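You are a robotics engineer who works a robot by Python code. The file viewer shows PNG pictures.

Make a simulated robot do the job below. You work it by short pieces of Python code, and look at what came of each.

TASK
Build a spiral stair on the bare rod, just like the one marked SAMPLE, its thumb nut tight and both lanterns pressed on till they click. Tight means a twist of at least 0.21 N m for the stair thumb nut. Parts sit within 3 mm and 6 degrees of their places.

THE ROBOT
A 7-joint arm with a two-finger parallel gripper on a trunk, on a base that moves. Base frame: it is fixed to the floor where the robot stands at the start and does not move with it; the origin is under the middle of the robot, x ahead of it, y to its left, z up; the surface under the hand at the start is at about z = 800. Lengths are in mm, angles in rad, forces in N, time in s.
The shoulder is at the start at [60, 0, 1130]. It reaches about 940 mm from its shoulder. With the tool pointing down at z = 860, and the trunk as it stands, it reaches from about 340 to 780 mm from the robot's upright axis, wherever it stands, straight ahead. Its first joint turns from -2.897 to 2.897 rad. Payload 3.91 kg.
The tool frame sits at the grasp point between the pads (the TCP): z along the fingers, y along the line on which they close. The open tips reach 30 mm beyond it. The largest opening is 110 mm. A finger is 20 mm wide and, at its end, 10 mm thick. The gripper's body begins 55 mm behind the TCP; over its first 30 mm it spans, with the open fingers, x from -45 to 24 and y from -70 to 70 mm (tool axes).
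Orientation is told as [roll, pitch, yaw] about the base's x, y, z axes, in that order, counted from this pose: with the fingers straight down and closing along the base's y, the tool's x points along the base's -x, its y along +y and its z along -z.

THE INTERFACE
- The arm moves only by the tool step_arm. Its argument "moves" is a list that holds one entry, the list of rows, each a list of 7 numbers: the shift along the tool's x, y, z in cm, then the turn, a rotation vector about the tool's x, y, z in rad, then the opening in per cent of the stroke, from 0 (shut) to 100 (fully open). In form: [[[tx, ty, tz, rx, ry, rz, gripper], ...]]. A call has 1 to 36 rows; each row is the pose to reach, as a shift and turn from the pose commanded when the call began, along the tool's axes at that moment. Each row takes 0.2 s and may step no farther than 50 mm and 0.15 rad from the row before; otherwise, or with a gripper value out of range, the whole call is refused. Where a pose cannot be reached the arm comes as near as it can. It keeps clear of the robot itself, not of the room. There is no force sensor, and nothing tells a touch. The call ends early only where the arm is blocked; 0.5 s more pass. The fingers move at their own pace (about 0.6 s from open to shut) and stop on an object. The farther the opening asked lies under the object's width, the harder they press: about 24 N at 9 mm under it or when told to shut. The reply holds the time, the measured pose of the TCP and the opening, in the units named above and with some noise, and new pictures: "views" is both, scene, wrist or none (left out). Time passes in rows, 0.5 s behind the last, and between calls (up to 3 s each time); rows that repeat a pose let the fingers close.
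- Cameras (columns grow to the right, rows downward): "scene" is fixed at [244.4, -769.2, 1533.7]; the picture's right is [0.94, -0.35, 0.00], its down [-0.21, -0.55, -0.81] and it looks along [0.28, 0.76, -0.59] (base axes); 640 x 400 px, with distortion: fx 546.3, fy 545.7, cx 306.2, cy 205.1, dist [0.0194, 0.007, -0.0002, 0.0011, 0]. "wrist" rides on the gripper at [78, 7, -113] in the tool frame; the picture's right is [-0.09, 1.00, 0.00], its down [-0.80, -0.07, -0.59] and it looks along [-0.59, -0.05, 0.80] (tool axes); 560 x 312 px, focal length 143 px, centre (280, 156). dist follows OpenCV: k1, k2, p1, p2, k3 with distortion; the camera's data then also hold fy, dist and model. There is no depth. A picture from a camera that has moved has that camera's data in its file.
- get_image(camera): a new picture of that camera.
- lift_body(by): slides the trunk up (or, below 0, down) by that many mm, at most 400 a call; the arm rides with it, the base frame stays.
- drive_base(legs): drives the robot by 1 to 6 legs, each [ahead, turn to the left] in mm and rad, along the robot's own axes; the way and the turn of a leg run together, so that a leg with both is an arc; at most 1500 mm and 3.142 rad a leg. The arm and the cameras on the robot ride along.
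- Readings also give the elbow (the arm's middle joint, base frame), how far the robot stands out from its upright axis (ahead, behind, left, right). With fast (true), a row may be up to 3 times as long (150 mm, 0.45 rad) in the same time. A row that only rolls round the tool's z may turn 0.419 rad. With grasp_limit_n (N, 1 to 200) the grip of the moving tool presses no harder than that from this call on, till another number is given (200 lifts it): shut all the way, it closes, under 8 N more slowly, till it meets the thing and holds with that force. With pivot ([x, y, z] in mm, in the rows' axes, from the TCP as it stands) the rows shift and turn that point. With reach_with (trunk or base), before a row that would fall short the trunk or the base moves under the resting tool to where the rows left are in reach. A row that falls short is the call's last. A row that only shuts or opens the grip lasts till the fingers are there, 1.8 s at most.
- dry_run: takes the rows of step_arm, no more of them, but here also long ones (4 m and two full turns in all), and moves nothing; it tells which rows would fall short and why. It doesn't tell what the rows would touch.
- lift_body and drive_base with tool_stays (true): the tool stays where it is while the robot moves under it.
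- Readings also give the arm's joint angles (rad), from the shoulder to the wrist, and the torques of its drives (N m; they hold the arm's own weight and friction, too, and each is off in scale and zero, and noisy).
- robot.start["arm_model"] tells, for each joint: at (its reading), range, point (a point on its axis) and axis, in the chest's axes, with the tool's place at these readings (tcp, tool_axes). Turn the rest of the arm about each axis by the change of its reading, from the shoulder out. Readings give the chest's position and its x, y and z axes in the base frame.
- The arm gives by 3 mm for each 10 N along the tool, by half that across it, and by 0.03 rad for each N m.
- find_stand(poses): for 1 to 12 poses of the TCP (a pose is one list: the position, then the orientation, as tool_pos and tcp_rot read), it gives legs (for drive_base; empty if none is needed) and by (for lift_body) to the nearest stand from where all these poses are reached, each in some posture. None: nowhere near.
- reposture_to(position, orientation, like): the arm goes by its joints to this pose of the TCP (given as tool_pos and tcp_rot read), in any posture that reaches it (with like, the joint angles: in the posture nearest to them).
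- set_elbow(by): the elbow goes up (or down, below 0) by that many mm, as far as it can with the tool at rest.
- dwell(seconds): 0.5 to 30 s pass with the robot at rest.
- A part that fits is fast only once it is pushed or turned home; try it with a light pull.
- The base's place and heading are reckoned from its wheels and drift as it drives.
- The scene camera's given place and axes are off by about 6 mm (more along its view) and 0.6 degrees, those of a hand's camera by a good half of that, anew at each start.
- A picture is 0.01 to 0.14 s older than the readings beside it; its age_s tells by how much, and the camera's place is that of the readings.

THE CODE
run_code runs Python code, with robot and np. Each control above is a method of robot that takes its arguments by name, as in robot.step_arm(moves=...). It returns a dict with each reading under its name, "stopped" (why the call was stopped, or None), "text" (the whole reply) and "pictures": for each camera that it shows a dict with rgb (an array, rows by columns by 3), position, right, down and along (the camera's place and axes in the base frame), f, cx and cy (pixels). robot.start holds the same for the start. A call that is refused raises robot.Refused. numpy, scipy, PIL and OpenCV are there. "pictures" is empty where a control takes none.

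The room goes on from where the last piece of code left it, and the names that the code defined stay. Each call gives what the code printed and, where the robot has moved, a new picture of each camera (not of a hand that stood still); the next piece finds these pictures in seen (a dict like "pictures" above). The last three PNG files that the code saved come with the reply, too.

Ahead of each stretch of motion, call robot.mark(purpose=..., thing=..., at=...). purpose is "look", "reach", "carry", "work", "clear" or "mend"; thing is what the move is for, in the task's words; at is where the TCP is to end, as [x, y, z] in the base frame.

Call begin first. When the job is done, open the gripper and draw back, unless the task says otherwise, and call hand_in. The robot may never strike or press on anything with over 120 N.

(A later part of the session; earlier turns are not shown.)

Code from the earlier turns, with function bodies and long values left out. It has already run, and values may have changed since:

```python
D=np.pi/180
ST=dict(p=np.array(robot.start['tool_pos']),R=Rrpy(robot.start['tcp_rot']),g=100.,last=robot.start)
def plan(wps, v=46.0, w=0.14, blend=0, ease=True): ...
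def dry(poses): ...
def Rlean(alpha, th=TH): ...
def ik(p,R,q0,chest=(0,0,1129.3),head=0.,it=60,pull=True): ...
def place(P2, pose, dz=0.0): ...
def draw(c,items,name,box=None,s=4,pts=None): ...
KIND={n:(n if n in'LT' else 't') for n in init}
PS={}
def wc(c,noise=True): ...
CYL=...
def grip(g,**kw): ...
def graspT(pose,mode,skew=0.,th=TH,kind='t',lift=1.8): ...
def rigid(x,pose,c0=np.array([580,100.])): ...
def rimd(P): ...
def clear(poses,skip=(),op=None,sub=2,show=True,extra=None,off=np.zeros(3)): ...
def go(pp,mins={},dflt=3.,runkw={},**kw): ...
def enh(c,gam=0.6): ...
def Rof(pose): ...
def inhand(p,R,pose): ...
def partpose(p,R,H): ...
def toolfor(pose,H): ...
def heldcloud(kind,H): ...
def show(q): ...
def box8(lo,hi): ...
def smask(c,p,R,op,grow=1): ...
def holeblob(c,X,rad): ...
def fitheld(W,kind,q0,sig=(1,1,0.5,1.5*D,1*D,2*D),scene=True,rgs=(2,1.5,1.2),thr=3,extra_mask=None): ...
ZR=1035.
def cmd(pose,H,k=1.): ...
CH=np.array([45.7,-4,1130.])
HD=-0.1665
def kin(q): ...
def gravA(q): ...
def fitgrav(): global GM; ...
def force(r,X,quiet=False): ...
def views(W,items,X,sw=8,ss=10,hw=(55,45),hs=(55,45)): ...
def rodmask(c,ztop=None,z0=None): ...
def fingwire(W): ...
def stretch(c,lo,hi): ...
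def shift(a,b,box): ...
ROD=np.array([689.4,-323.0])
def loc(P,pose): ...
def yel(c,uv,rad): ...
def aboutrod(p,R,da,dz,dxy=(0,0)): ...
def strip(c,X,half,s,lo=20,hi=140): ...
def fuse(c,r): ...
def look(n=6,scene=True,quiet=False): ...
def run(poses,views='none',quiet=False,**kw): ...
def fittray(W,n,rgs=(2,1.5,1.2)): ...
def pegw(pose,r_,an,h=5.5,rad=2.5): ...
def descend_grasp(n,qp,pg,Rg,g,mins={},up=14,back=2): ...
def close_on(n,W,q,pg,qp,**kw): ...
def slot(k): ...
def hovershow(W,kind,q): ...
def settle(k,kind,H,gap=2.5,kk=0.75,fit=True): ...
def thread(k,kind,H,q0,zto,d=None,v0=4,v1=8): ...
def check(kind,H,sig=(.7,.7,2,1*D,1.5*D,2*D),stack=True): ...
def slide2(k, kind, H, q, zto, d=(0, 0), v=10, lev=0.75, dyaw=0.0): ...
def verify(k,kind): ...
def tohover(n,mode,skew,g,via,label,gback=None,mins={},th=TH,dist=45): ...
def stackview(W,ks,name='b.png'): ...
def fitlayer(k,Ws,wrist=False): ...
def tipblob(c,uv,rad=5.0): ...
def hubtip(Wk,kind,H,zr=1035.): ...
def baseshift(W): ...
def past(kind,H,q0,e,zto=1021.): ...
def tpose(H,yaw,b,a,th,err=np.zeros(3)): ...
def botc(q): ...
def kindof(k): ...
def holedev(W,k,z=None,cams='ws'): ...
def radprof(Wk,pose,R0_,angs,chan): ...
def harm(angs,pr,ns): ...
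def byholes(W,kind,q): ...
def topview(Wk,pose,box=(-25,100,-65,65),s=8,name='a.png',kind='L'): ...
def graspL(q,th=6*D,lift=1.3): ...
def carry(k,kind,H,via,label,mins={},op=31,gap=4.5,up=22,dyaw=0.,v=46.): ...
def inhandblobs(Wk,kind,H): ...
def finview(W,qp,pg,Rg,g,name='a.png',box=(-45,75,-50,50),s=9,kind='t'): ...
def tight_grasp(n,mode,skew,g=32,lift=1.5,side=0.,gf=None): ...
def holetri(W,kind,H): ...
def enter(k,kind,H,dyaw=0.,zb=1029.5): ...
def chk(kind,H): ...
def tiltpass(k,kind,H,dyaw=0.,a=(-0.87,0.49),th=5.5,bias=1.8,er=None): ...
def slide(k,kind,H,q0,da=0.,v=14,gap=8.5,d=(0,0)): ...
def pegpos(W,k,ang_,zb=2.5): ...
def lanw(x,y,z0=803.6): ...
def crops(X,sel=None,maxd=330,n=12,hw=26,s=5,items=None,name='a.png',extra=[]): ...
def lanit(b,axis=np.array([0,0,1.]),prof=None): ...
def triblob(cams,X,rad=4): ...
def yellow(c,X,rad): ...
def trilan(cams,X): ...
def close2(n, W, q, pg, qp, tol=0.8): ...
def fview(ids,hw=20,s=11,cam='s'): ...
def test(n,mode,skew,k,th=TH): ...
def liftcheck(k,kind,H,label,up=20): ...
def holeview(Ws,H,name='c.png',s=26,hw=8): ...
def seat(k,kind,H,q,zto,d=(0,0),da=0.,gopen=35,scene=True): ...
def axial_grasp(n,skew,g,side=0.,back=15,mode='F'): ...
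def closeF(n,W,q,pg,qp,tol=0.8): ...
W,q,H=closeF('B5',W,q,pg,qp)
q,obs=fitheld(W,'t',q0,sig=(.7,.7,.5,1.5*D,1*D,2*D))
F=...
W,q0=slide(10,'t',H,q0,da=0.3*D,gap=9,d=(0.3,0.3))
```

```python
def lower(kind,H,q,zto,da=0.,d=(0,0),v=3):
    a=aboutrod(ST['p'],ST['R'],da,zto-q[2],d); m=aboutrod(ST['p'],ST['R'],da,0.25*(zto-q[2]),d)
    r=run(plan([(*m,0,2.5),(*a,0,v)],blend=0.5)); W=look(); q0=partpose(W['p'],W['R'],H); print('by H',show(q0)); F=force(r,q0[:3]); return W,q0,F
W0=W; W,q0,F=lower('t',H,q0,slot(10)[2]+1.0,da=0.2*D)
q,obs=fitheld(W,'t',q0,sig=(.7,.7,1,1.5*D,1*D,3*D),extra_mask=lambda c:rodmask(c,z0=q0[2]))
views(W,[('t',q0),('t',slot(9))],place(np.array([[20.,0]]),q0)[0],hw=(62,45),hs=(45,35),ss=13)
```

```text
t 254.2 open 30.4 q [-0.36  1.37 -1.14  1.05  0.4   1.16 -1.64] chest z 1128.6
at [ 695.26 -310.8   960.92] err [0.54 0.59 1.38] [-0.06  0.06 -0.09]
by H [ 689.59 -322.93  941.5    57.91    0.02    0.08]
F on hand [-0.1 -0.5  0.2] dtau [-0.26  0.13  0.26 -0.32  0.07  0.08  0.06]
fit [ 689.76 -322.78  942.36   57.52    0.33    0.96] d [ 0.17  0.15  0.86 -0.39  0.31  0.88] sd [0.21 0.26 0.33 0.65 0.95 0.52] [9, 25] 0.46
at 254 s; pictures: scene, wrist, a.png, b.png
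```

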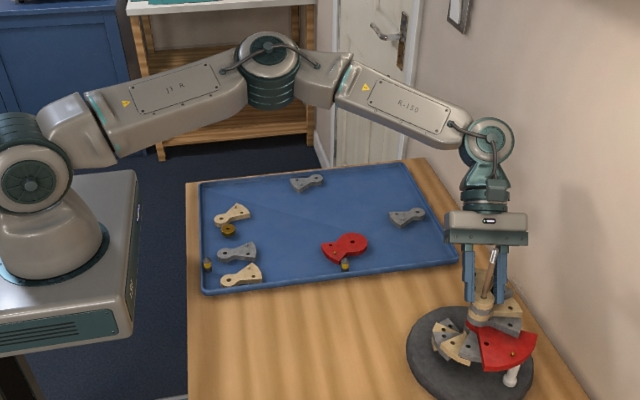

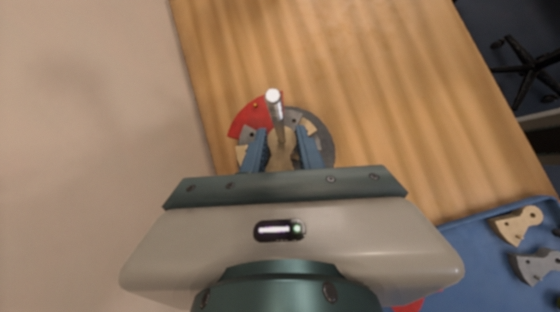

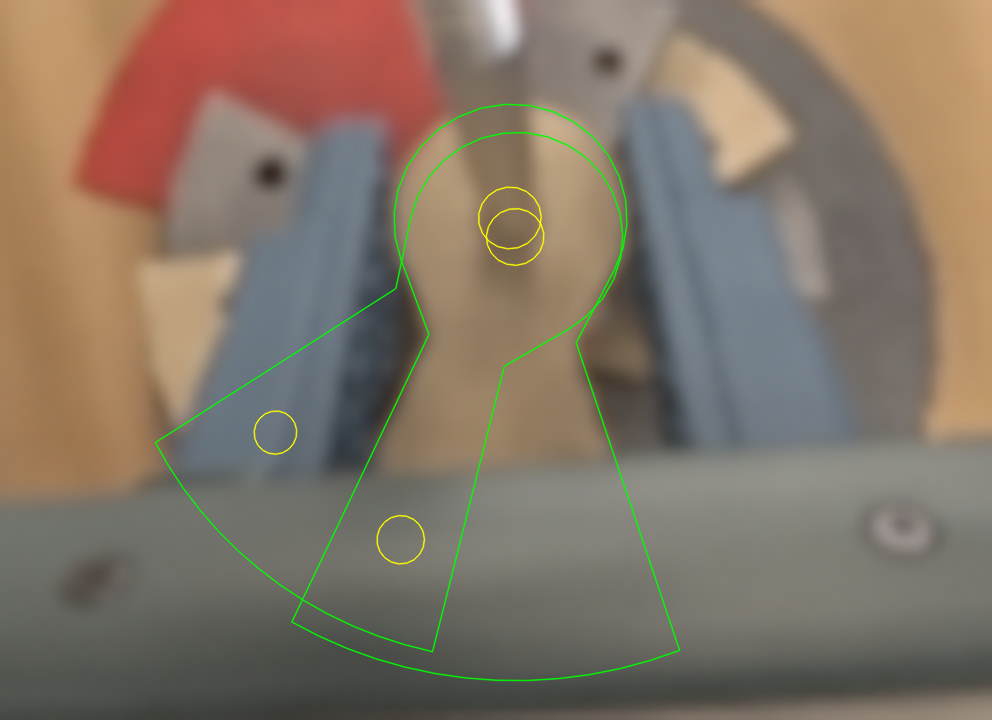

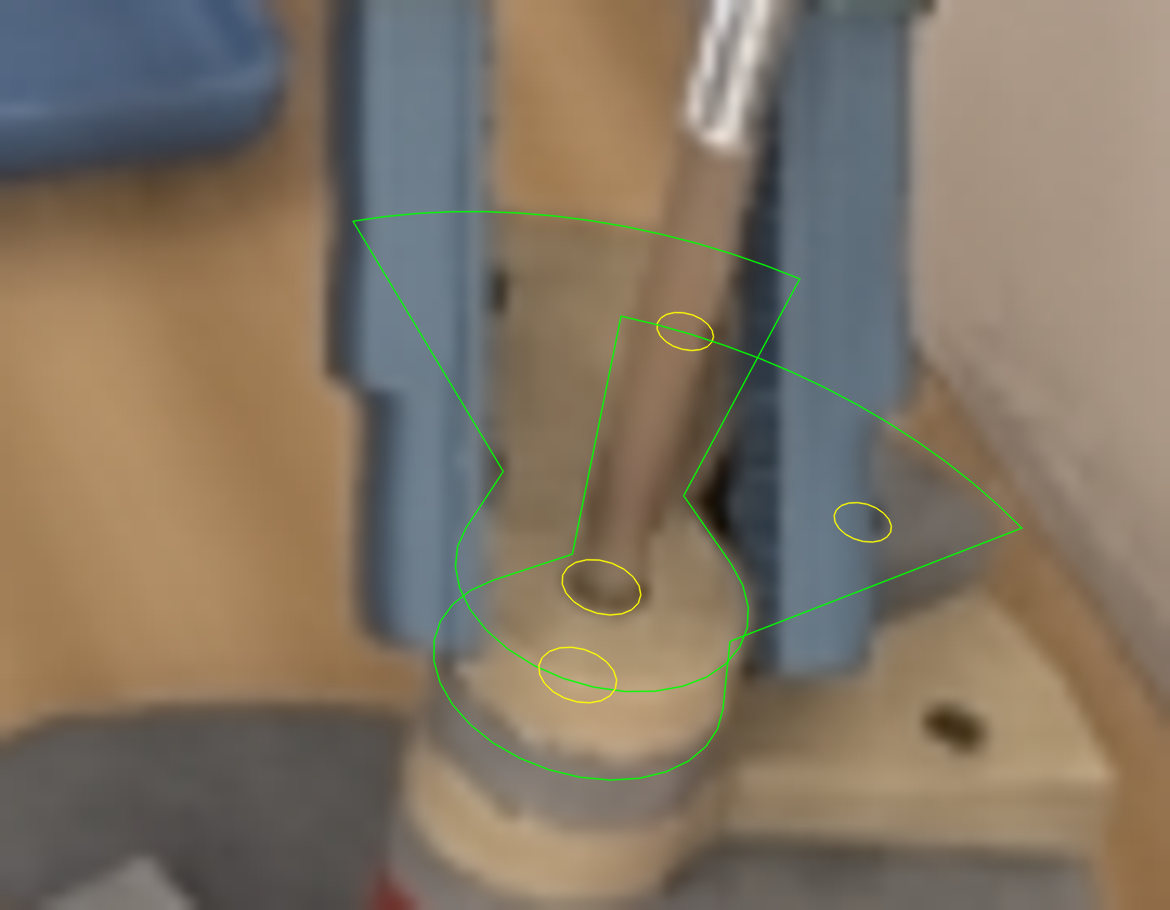

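```python
robot.mark(purpose='work',thing='tenth layer tread, turning it and the one below to their places',at=list(map(float,ST['p'])))
p,R=aboutrod(ST['p'],ST['R'],-3.5*D,-0.3)
r=run(plan([(p,R,0)],w=0.022,blend=0.7)); W=look(); q0=partpose(W['p'],W['R'],H); print('by H',show(q0)); F=force(r,q0[:3])
q,obs=fitheld(W,'t',q0,sig=(.7,.7,1,1.5*D,1*D,3*D),extra_mask=lambda c:rodmask(c,z0=q0[2]))
r=grip(35); W=look(8)
q,obs=fitheld(W,'t',q,sig=(.7,.7,1,2.5*D,2*D,3*D),extra_mask=lambda c:rodmask(c,z0=q0[2]))
views(W,[('t',slot(10)+[0,0,2,0]),('t',slot(9)+[0,0,1.5,0])],place(np.array([[20.,0]]),q0)[0],hw=(62,45),hs=(45,35),ss=13)
```

```text
t 255.3 open 30.4 q [-0.33  1.39 -1.14  0.99  0.41  1.23 -1.58] chest z 1128.6
at [ 695.8  -310.96  960.69] err [0.38 0.78 1.45] [ 0.05  0.24 -0.07]
by H [ 689.34 -322.68  941.27   54.43    0.23    0.1 ]
F on hand [-0.9 -0.1 -0.3] dtau [-0.49 -0.56 -0.15  0.07  0.07 -0.23  0.01]
fit [ 689.47 -322.42  942.38   53.49    0.14    1.56] d [ 0.12  0.26  1.11 -0.94 -0.09  1.46] sd [0.21 0.26 0.35 0.65 0.97 0.56] [9, 21] 0.41
t 255.8 open 38.8 q [-0.33  1.39 -1.14  0.99  0.41  1.23 -1.58] chest z 1128.6
at [ 696.17 -310.8   960.74] err [0.75 0.94 1.5 ] [ 0.06  0.25 -0.07]
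fit [ 689.61 -322.26  941.6    55.4     1.26    3.68] d [ 0.15  0.16 -0.78  1.91  1.12  2.12] sd [0.13 0.18 0.29 0.4  1.31 0.47] [23, 39] 0.63
at 256 s; pictures: scene, wrist, a.png, b.png
```

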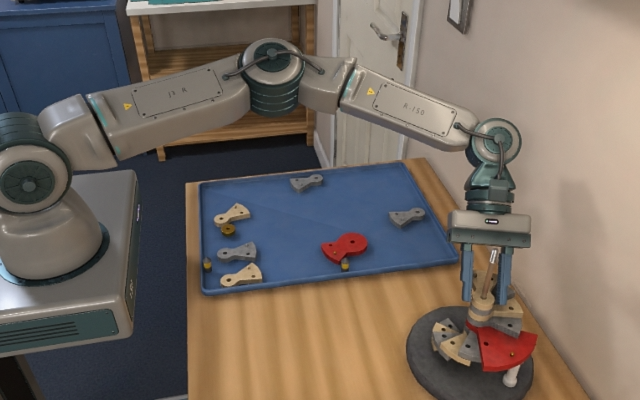

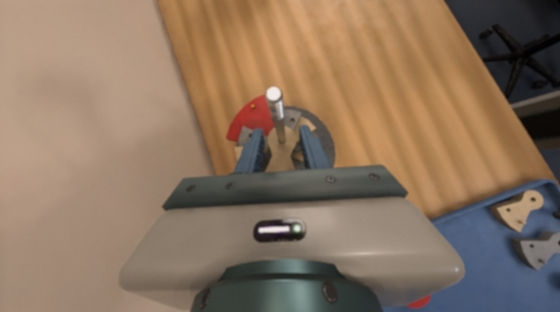

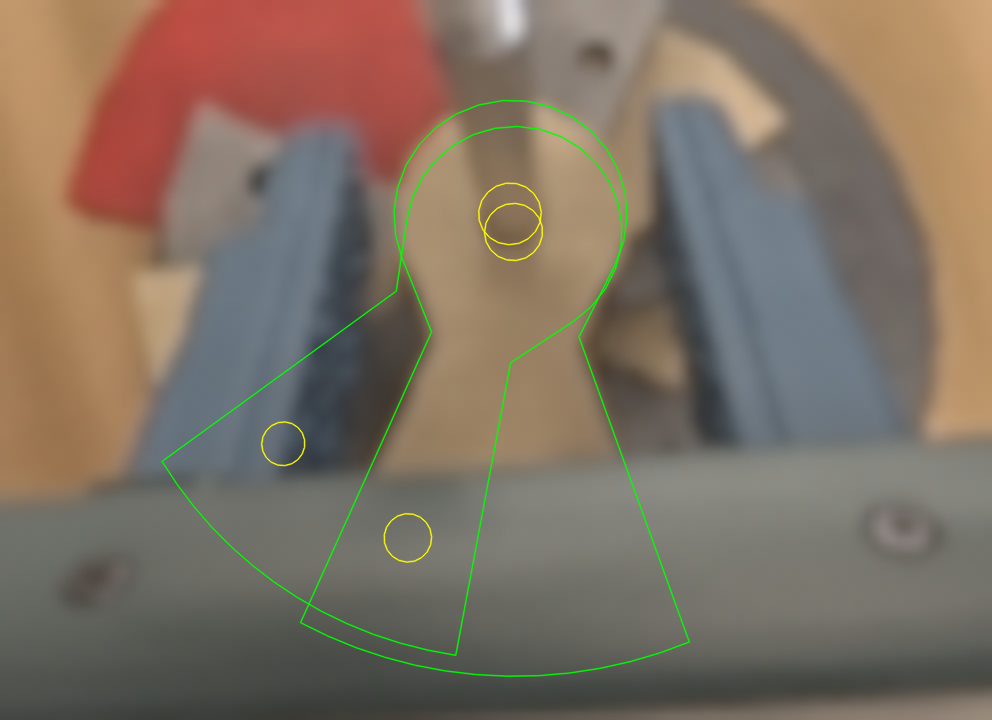

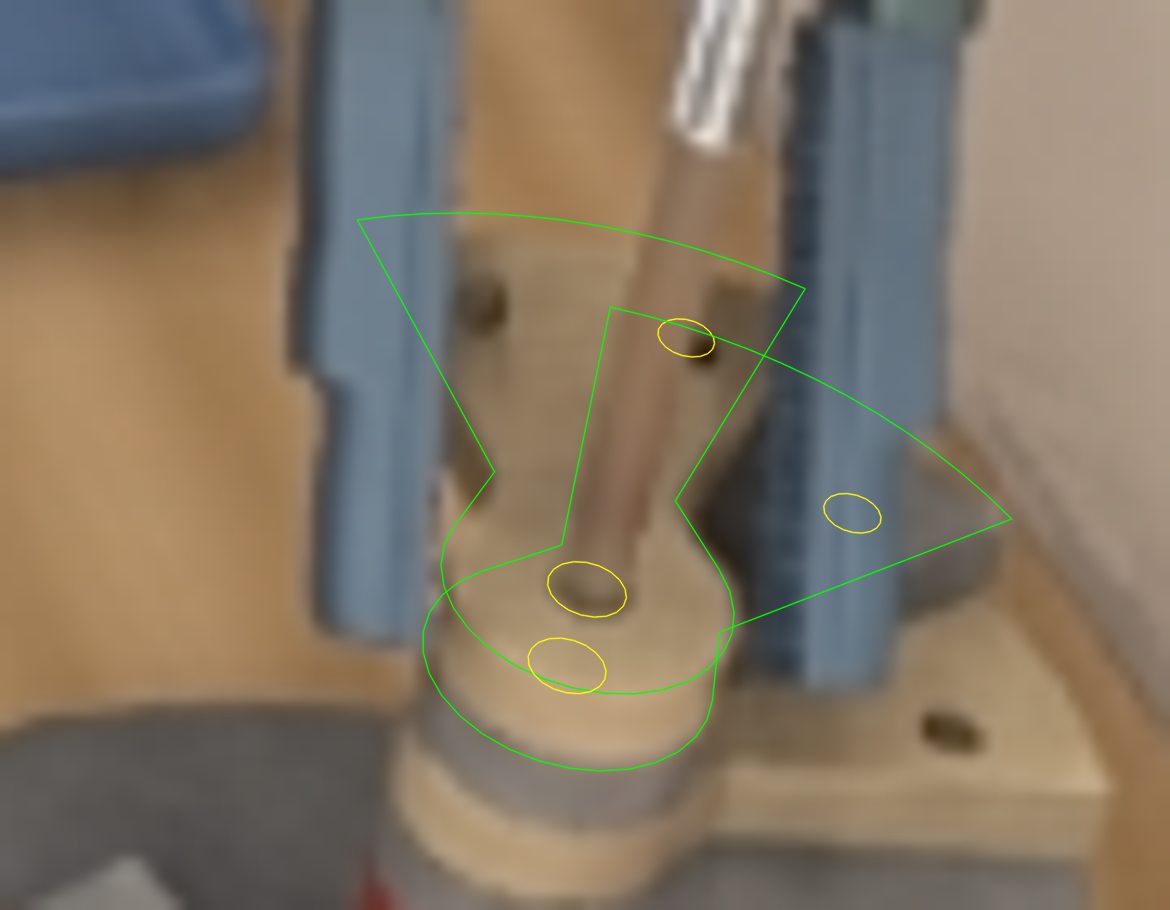

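```python
import inspect
PS['t10']=slot(10); KIND['t10']='t'
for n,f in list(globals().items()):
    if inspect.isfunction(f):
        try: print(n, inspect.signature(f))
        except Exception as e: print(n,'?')
print(PS); print(KIND); print(CYL); print(ST.keys() if isinstance(ST,dict) else ST)
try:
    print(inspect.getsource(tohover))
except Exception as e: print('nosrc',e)
```

```text
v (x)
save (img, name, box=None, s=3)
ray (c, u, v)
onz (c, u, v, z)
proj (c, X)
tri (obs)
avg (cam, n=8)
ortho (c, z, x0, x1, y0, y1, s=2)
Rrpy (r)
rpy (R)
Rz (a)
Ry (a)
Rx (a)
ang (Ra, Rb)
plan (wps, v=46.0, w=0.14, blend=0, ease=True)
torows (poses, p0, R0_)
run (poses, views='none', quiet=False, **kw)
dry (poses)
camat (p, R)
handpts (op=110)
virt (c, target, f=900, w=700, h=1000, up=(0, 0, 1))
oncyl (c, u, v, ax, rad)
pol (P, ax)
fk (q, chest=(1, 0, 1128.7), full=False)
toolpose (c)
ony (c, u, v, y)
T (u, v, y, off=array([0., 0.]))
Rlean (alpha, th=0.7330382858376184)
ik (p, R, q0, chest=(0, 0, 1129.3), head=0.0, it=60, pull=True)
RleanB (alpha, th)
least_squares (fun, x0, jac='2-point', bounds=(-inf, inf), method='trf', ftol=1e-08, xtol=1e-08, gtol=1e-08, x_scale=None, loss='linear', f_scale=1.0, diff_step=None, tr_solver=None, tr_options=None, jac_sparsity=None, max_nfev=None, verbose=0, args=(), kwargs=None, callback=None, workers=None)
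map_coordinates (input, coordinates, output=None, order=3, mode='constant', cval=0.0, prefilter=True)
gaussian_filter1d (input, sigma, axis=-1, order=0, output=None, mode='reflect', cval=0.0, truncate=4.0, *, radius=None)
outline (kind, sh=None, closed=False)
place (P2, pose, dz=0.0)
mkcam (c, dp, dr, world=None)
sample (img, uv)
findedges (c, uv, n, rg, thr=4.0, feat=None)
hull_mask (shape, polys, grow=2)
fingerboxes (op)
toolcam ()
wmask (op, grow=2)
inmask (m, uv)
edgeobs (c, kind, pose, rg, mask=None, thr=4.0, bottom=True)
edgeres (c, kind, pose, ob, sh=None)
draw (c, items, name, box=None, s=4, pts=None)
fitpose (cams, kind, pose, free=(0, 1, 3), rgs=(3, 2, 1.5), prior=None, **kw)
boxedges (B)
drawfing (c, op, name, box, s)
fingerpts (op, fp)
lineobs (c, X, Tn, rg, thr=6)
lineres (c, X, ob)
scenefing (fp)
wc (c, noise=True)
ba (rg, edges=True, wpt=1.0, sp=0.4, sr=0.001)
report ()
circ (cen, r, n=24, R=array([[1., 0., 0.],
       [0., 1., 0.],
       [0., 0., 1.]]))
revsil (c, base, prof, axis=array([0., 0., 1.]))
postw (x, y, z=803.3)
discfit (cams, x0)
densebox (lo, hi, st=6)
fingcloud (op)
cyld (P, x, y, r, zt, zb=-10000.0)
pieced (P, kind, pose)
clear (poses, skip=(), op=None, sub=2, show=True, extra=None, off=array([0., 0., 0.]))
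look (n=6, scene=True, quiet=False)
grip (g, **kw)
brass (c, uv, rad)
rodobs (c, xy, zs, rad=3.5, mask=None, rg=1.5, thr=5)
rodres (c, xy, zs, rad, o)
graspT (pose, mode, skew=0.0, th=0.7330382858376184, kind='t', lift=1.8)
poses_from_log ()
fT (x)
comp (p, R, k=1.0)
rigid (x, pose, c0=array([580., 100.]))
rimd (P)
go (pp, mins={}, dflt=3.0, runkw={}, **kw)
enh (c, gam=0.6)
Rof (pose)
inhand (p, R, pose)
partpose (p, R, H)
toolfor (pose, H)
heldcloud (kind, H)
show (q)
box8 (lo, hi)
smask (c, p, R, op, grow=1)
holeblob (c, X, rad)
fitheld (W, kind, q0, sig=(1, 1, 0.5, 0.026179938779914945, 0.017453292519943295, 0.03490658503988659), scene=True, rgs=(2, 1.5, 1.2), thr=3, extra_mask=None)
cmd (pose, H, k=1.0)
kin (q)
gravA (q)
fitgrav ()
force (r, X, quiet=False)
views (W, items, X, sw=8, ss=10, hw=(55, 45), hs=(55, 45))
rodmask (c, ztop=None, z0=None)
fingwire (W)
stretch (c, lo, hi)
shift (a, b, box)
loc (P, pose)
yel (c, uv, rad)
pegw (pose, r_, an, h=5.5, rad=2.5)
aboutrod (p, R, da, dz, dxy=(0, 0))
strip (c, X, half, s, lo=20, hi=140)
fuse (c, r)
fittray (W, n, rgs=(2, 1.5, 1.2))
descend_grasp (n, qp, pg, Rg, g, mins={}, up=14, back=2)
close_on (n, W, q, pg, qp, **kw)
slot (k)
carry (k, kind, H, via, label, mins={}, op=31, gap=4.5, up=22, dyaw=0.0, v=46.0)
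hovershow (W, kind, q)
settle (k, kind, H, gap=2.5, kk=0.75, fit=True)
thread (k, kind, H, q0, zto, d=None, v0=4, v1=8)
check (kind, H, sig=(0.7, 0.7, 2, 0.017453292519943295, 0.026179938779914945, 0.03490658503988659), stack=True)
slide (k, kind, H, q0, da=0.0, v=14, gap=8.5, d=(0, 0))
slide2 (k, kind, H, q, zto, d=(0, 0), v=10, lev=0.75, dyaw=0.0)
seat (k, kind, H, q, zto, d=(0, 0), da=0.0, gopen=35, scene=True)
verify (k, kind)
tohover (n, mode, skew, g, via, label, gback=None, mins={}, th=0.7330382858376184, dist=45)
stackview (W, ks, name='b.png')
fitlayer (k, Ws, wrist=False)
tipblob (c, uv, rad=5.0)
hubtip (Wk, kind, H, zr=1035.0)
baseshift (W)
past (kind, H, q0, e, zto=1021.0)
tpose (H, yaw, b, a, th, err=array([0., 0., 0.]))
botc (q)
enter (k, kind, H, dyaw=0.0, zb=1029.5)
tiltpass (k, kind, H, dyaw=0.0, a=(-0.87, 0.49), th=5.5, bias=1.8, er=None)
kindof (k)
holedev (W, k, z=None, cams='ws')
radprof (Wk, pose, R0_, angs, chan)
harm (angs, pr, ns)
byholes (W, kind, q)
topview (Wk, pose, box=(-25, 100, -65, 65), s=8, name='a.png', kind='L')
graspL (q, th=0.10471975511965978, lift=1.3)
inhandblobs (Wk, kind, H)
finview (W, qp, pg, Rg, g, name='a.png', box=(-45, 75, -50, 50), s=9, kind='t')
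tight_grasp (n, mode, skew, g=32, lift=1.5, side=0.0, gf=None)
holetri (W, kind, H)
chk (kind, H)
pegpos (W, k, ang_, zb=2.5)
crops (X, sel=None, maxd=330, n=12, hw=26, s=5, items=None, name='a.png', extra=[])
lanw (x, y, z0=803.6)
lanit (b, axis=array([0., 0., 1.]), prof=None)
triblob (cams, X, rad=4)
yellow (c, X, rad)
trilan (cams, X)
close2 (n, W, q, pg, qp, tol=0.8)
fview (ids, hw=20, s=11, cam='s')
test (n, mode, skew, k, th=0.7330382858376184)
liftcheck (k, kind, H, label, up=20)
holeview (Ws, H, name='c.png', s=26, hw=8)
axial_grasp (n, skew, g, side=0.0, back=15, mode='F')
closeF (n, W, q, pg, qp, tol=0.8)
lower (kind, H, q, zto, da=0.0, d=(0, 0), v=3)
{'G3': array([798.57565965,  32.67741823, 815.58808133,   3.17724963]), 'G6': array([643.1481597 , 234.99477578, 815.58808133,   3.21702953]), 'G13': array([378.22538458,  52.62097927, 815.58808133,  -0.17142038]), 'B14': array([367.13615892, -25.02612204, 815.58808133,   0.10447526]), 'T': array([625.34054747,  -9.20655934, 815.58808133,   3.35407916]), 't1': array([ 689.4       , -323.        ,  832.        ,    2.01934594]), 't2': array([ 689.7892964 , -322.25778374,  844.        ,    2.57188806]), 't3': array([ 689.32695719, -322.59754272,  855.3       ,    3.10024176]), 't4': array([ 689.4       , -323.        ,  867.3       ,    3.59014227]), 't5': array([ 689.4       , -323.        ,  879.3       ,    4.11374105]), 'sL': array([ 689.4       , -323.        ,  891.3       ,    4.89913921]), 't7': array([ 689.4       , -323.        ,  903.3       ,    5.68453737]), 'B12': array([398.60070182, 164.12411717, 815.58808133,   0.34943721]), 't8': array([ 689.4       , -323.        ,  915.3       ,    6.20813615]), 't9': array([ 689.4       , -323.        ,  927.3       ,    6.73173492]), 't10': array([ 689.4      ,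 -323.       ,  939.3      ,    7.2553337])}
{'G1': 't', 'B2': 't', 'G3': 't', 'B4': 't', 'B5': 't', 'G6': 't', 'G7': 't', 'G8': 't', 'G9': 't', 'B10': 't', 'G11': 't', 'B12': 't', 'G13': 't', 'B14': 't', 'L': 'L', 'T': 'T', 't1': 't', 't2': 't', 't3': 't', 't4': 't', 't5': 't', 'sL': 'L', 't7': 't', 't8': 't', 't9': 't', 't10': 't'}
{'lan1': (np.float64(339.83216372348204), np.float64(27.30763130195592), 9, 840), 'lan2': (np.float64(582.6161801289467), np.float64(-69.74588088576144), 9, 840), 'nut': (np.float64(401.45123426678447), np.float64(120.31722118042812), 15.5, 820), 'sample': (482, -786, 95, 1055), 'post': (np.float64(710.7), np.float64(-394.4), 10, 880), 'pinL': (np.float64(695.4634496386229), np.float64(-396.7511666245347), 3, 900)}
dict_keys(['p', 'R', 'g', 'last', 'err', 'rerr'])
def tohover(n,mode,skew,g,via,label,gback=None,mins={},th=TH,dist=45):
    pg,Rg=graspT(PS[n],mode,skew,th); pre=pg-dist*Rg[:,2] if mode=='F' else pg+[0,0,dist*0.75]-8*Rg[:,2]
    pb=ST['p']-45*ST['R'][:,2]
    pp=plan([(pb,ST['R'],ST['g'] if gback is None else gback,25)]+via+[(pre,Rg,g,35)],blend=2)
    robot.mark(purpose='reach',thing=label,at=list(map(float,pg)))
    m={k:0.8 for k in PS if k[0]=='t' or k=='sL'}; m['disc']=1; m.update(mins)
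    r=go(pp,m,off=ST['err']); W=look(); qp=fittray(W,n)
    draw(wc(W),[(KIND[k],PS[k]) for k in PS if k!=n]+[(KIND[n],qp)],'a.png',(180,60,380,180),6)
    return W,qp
at 256 s; pictures: none, as the robot has not moved
```

```python
W=look(); cs=wc(W['scene'])
draw(enh(cs,0.8),[(KIND[n],PS[n]) for n in ['G3','G6','G13','B12','B14','T']],'a.png',(0,0,640,400),2)
draw(enh(cs,0.8),[(KIND[n],PS[n]) for n in ['G3','G6','G13','B12','B14','T']],'b.png',(110,70,430,250),5)
```

```text
at [ 696.17 -310.8   960.74] err [0.75 0.94 1.5 ] [ 0.06  0.25 -0.07]
at 256 s; pictures: a.png, b.png
```

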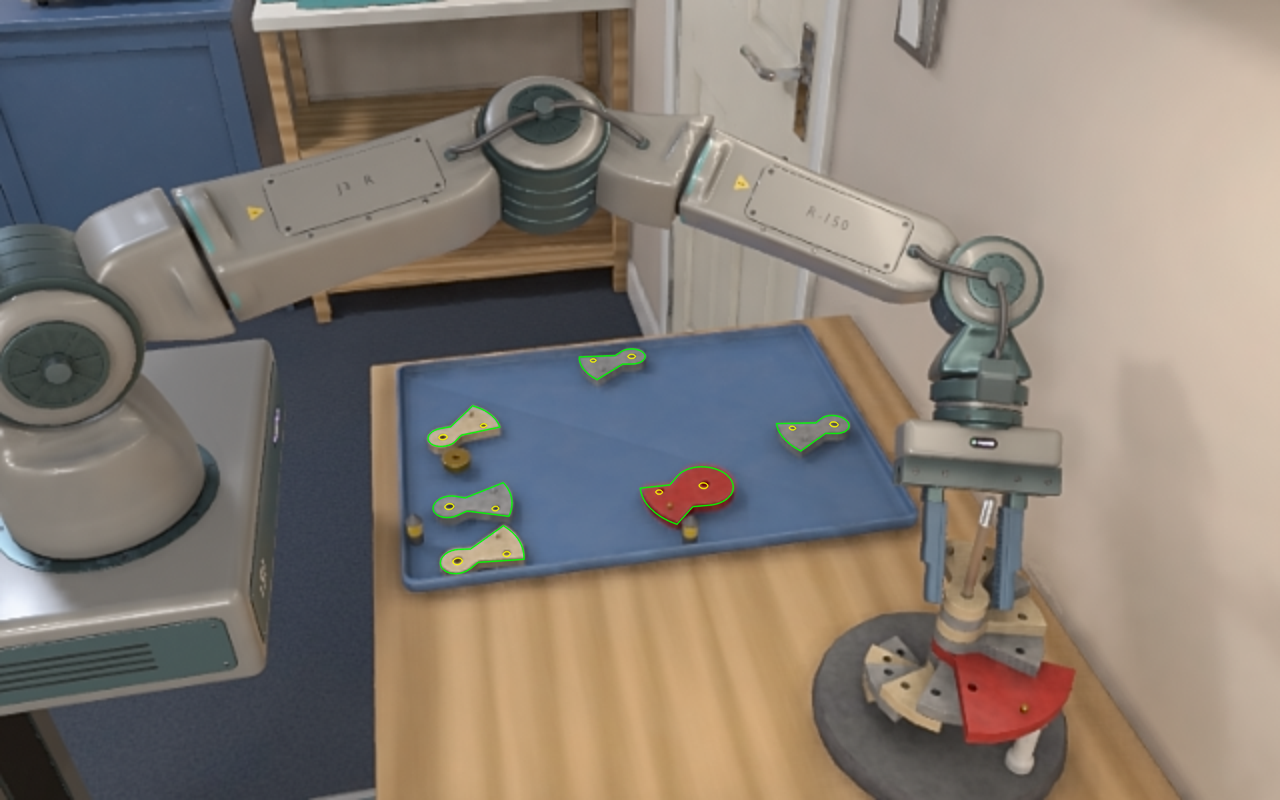

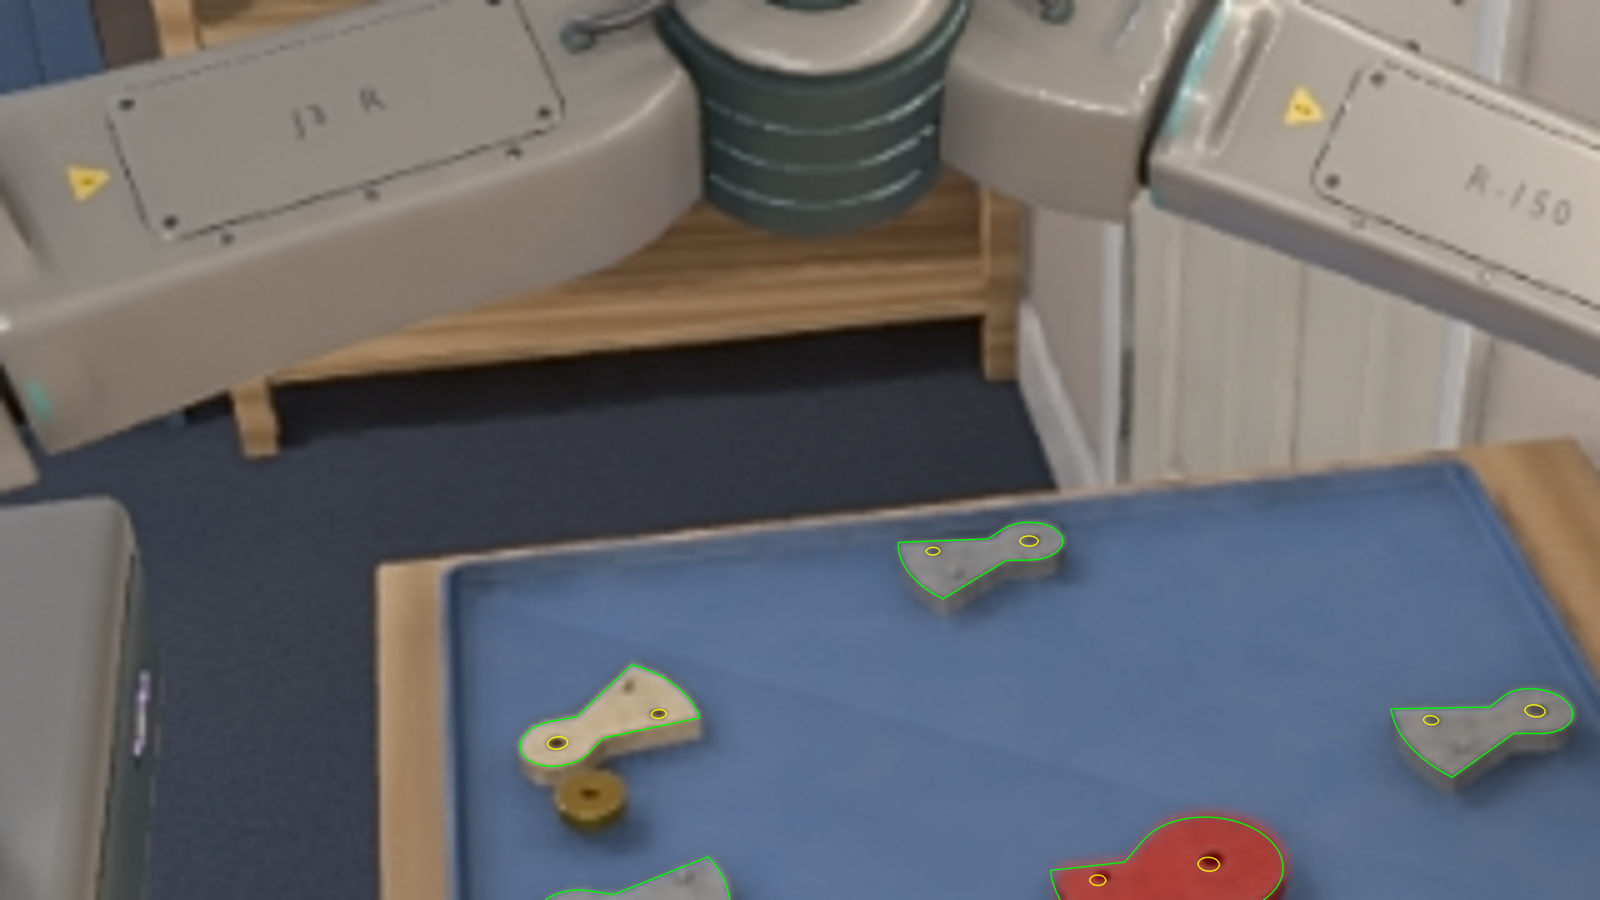

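```python
for n,k in (('G13',11),('B12',12),('G6',13),('G3',13),('G3',15),('G6',15)):
    for sk in(-7.5,7.5):
        print('skew',sk,end=' '); L_=test(n,'F',sk,k)
print(CH,HD)
print(robot.start['arm_model'])
```

```text
skew -7.5 G13 11 tray clear {'floor': 1.8, 'G13': 2.2, 'lan1': 7.1}
  rod clear {'t10': 1.8, 'rod': 11.4, 't9': 13.8}
skew 7.5 G13 11 tray clear {'floor': 1.8, 'G13': 2.2, 'lan1': 13.5, 'nut': 19.3}
  rod clear {'t10': 1.8, 'rod': 11.4, 't9': 13.8}
skew -7.5 B12 12 tray clear {'nut': -0.3, 'floor': 1.8, 'B12': 2.2, 'rim': 19.3}
  rod clear {'rod': 11.4, 't10': 13.8}
skew 7.5 B12 12 tray clear {'nut': -2.1, 'floor': 1.8, 'B12': 2.2, 'rim': 15.0}
  rod clear {'rod': 11.4, 't10': 13.8}
skew -7.5 G6 13 tray clear {'rim': 1.4, 'floor': 1.8, 'G6': 2.2}
  rod clear {'rod': 11.4}
skew 7.5 G6 13 tray clear {'rim': 1.0, 'floor': 1.8, 'G6': 2.2}
  rod clear {'rod': 11.4}
skew -7.5 G3 13 tray clear {'floor': 1.8, 'G3': 2.2, 'rim': 13.3}
  rod clear {'rod': 11.4}
skew 7.5 G3 13 tray clear {'floor': 1.8, 'G3': 2.2, 'rim': 7.6}
  rod clear {'rod': 11.4}
skew -7.5 G3 15 tray clear {'floor': 1.8, 'G3': 2.2, 'rim': 13.3}
  rod clear {'rod': 11.4}
skew 7.5 G3 15 tray clear {'floor': 1.8, 'G3': 2.2, 'rim': 7.6}
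  rod clear {'rod': 11.4}
skew -7.5 G6 15 tray clear {'rim': 1.4, 'floor': 1.8, 'G6': 2.2}
  rod clear {'rod': 11.4}
skew 7.5 G6 15 tray clear {'rim': 1.0, 'floor': 1.8, 'G6': 2.2}
  rod clear {'rod': 11.4}
[  45.7   -4.  1130. ] -0.1665
{'at': [0.09023, 0.02129, -0.03002, 2.12668, 0.0007, 0.99362, -0.1206], 'range': [[-2.86234, 2.86234], [-1.46608, 2.05949], [-2.56563, 2.56563], [0.03491, 2.56563], [-2.86234, 2.86234], [-2.00713, 2.00713], [-3.00197, 3.00197]], 'point': [[60.0, -0.1, -159.9], [60.0, -0.1, 0.1], [62.4, -0.3, 114.0], [105.6, -5.4, 379.2], [219.2, -19.1, 349.7], [417.2, -43.1, 219.9], [417.2, -43.1, 149.9]], 'axis': [[0.0, 0.0001, -1.0], [0.09, 0.9959, 0.0001], [0.0212, -0.002, 0.9998], [0.1199, 0.9928, -0.0006], [0.8319, -0.1008, -0.5457], [0.1203, 0.9927, 0.0], [0.0, 0.0, -1.0]], 'slides': [False, False, False, False, False, False, False], 'tcp': [417.2, -43.1, 14.9], 'tool_axes': [[-1.0, 0.0, 0.0], [0.0, 1.0, 0.0], [0.0, 0.0, -1.0]]}
at 256 s; pictures: none, as the robot has not moved
```

```python
sk=7.5
L_=test('G13','F',sk,11)
pg,Rg=graspT(PS['G13'],'F',sk)
pb=ST['p']-45*ST['R'][:,2]
via=[(np.array([640,-190,1010.]),Rlean(48),35),(np.array([500,0,940.]),Rlean(12),35)]
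pp=plan([(pb,ST['R'],35,25)]+via+[(pg-45*Rg[:,2],Rg,35,35)],blend=2); print(len(pp)); clear(pp,off=ST['err']); print(dry(pp))
q=np.array(ST['last']['joint angles'])
for i,(p,R,g) in enumerate(pp+[(pg,Rg,0)]):
    q,e1,e2=ik(p,R,q,CH,HD,pull=False)
    if i%3==0 or i==len(pp): print(i,p.round(0),q.round(2),round(e1,1))
print(dry(L_))
```

```text
G13 11 tray clear {'floor': 1.8, 'G13': 2.2, 'lan1': 13.5, 'nut': 19.3}
  rod clear {'t10': 1.8, 'rod': 11.4, 't9': 13.8}
16
clear {'t10': 3.1, 't9': 7.2, 'rod': 12.0, 't8': 18.8}
every row is in reach
0 [ 697. -308.  964.] [-0.33  1.38 -1.14  0.98  0.41  1.24 -1.58] 0.0
3 [ 683. -249.  999.] [-0.46  1.32 -1.17  1.08  0.4   1.34 -1.51] 0.0
6 [ 608. -146.  994.] [-0.7   1.26 -1.2   1.39  0.46  1.45 -1.27] 0.0
9 [534. -46. 957.] [-0.9   1.26 -1.18  1.62  0.61  1.55 -0.99] 0.0
12 [464.  23. 907.] [-1.03  1.28 -1.11  1.84  0.8   1.55 -0.79] 0.0
15 [421.  51. 868.] [-1.08  1.31 -1.04  1.96  0.95  1.5  -0.72] 0.0
16 [391.  52. 834.] [-1.1   1.35 -0.98  2.03  1.02  1.43 -0.76] 0.0
every row is in reach
at 256 s; pictures: scene, wrist
```

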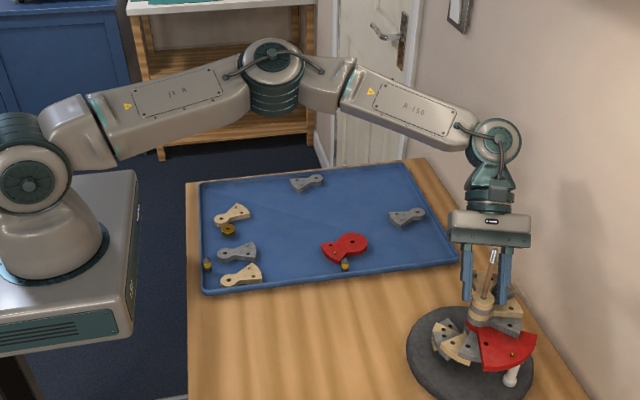

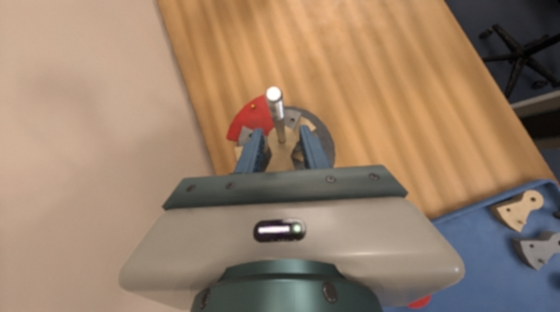

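```python
W,qp=tohover('G13','F',sk,33,via,'grey tread (layer 11)')
stackview(W,[8,9,10]); fitlayer(10,[W]); holedev(W,10,slot(10)[2]+0.5,'s'); byholes(W,'t',qp)
```

```text
clear {'t10': 3.1, 't9': 7.2, 'rod': 12.0, 't8': 18.8}
t 259.5 open 36.4 q [-1.09  1.31 -1.05  1.96  0.94  1.51 -0.72] chest z 1128.5
at [420.31  51.6  869.37] err [-0.64  0.71  1.55] [-0.06 -0.05  0.28]
G13 [378.11  52.37 815.59 350.18] moved [-0.11 -0.25  0.   -0.  ] 0.09 36
scene: layer 10 dz -0.01 dyaw -1.4 0.37 59
layer 10 hub off [ 0.95 -0.07] dyaw -0.07 peg r 46.26 peg dev -1.21 0.33 61
hole 10 dev,r (wrist; scene) [-1.74 45.89]
by holes [378.18  52.45 815.59] -9.55 r 46.07
at 260 s; pictures: scene, wrist, a.png, b.png
```

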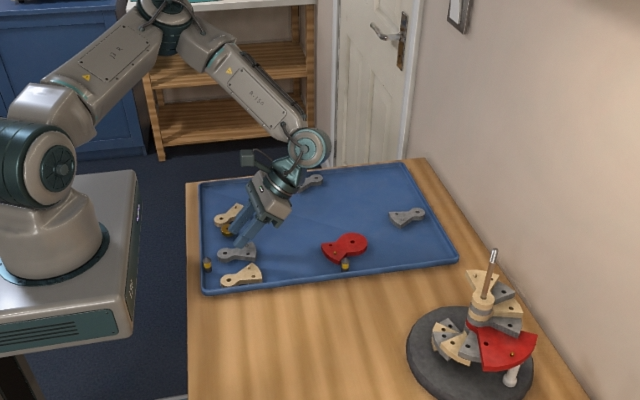

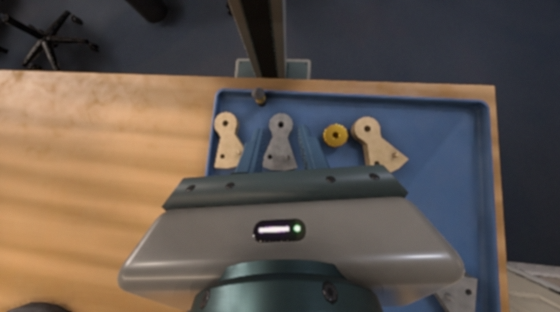

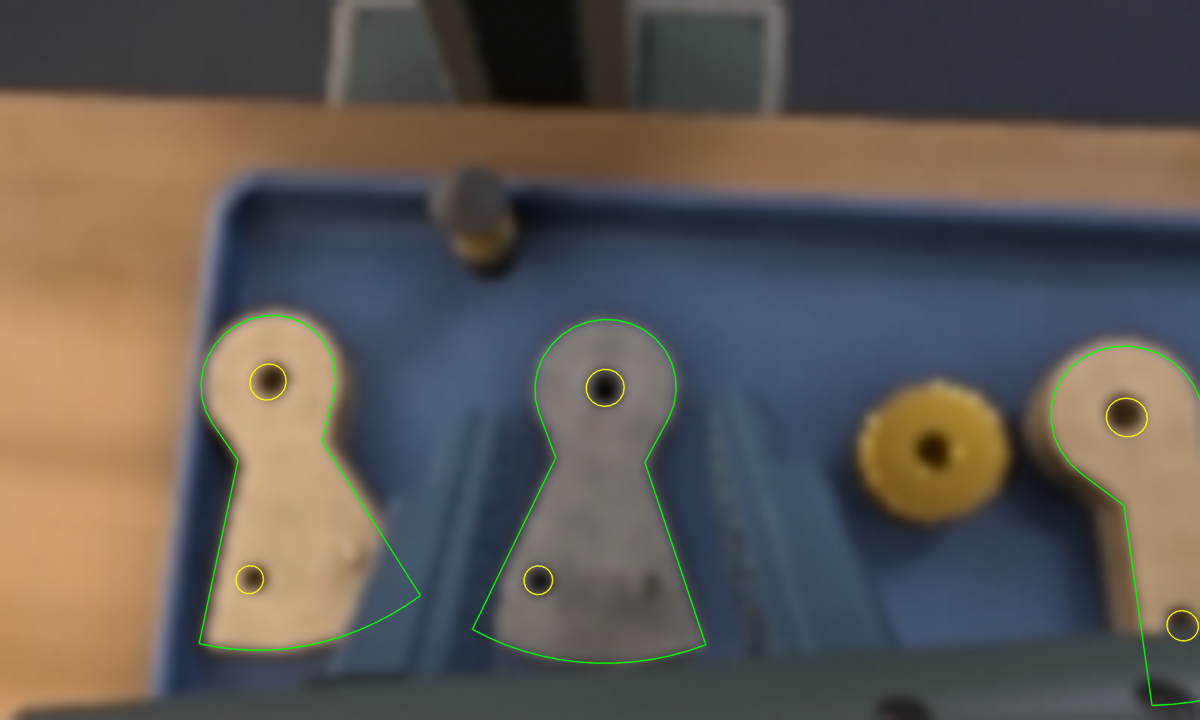

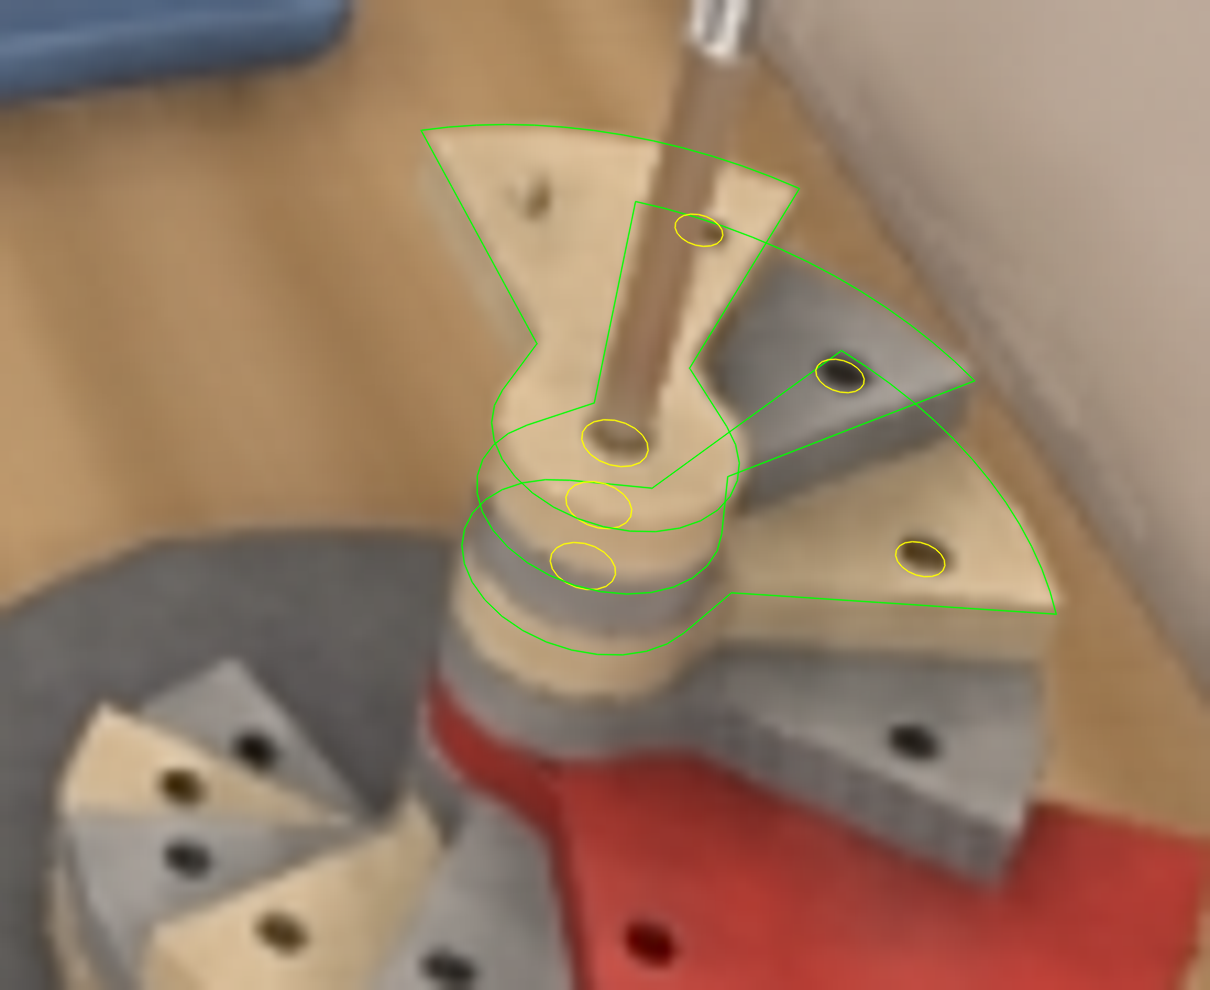

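```python
qp[3]=-9.7*D
pg,Rg=graspT(qp,'F',sk,lift=1.5)
W,q=descend_grasp('G13',qp,pg,Rg,33,back=9,up=11)
WG13=W
finview(W,q,W['p'],W['R'],33,box=(-60,75,-50,100),s=7)
for n in('B12','B14'): qq=fittray(W,n); byholes(W,'t',qq)
```

```text
clear {'floor': 1.5, 'G13': 2.1, 'lan1': 13.3, 'nut': 19.4}
t 260.8 open 36.5 q [-1.11  1.36 -0.98  2.02  1.03  1.44 -0.76] chest z 1130.3
at [392.2   50.81 834.33] err [ 0.82 -0.37  1.81] [-0.08 -0.12  0.01]
off target [ 1.46 -1.07  0.26]
G13 [378.39  52.   815.59 350.81] moved [ 0.28 -0.37  0.    0.51] 0.21 21
B12 [397.72 163.45 815.59  19.74] moved [-0.88 -0.67  0.   -0.28] 0.15 52
by holes [397.62 163.37 815.59] 20.4 r 46.18
B14 [366.87 -24.5  815.59   6.24] moved [-0.26  0.53  0.    0.25] 0.19 39
by holes [367.04 -24.27 815.59] 6.13 r 45.04
at 261 s; pictures: scene, wrist, a.png
```

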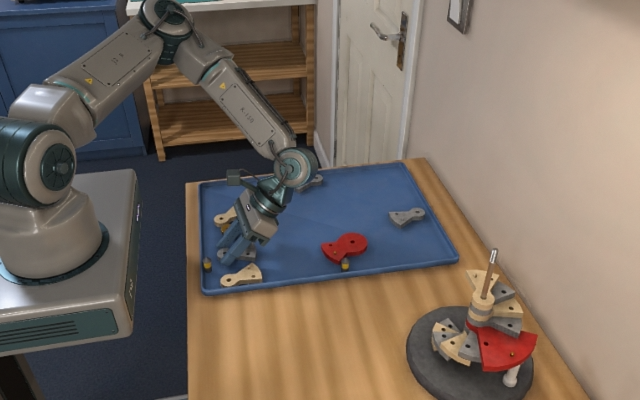

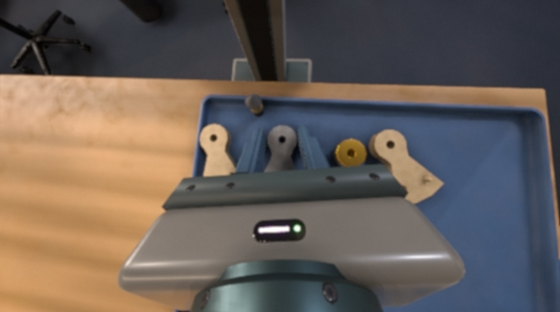

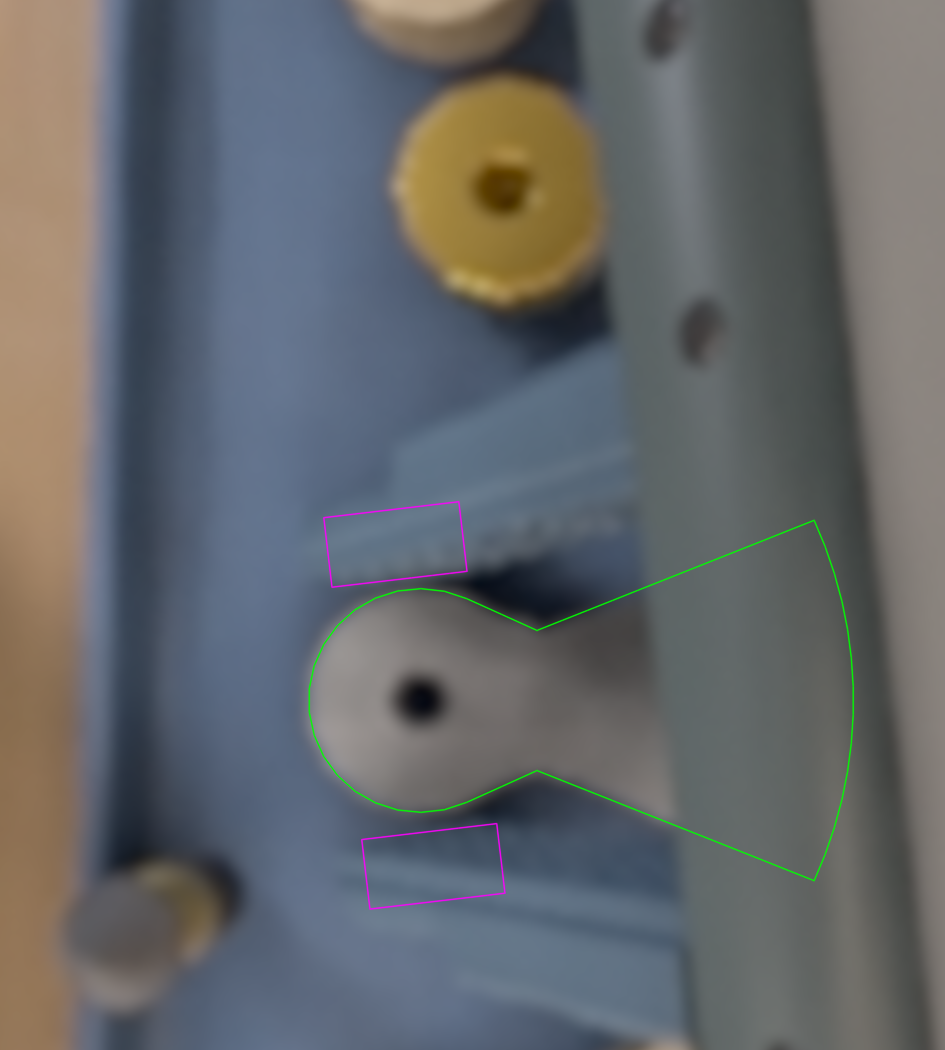

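```python
W,q,H=closeF('G13',W,q,pg,qp)
finview(W,q,W['p'],W['R'],W['op']/1.1)
print(inhandblobs(W,'t',H)); force(ST['last'],q[:3])
```

```text
centre by [-1.19  0.38 -0.26]
t 261.5 open 30.5 q [-1.11  1.35 -0.98  2.03  1.03  1.43 -0.76] chest z 1130.3
at [390.35  51.01 834.02] err [ 0.16 -0.55  1.76] [ 0.02 -0.17 -0.01]
[377.93  51.61 815.59 350.58] 14 [377.91  51.57 815.59]
scene hole moved [-0.15 -0.24]
H [-3.04  0.01 22.03] corner z 805.01
[-0.03  0.01 -0.05 -6.49]
F on hand [ 1.6 -0.6  3.5] dtau [-0.28  0.71  1.21  0.38  0.27 -0.11  0.01]
at 262 s; pictures: scene, wrist, a.png
```

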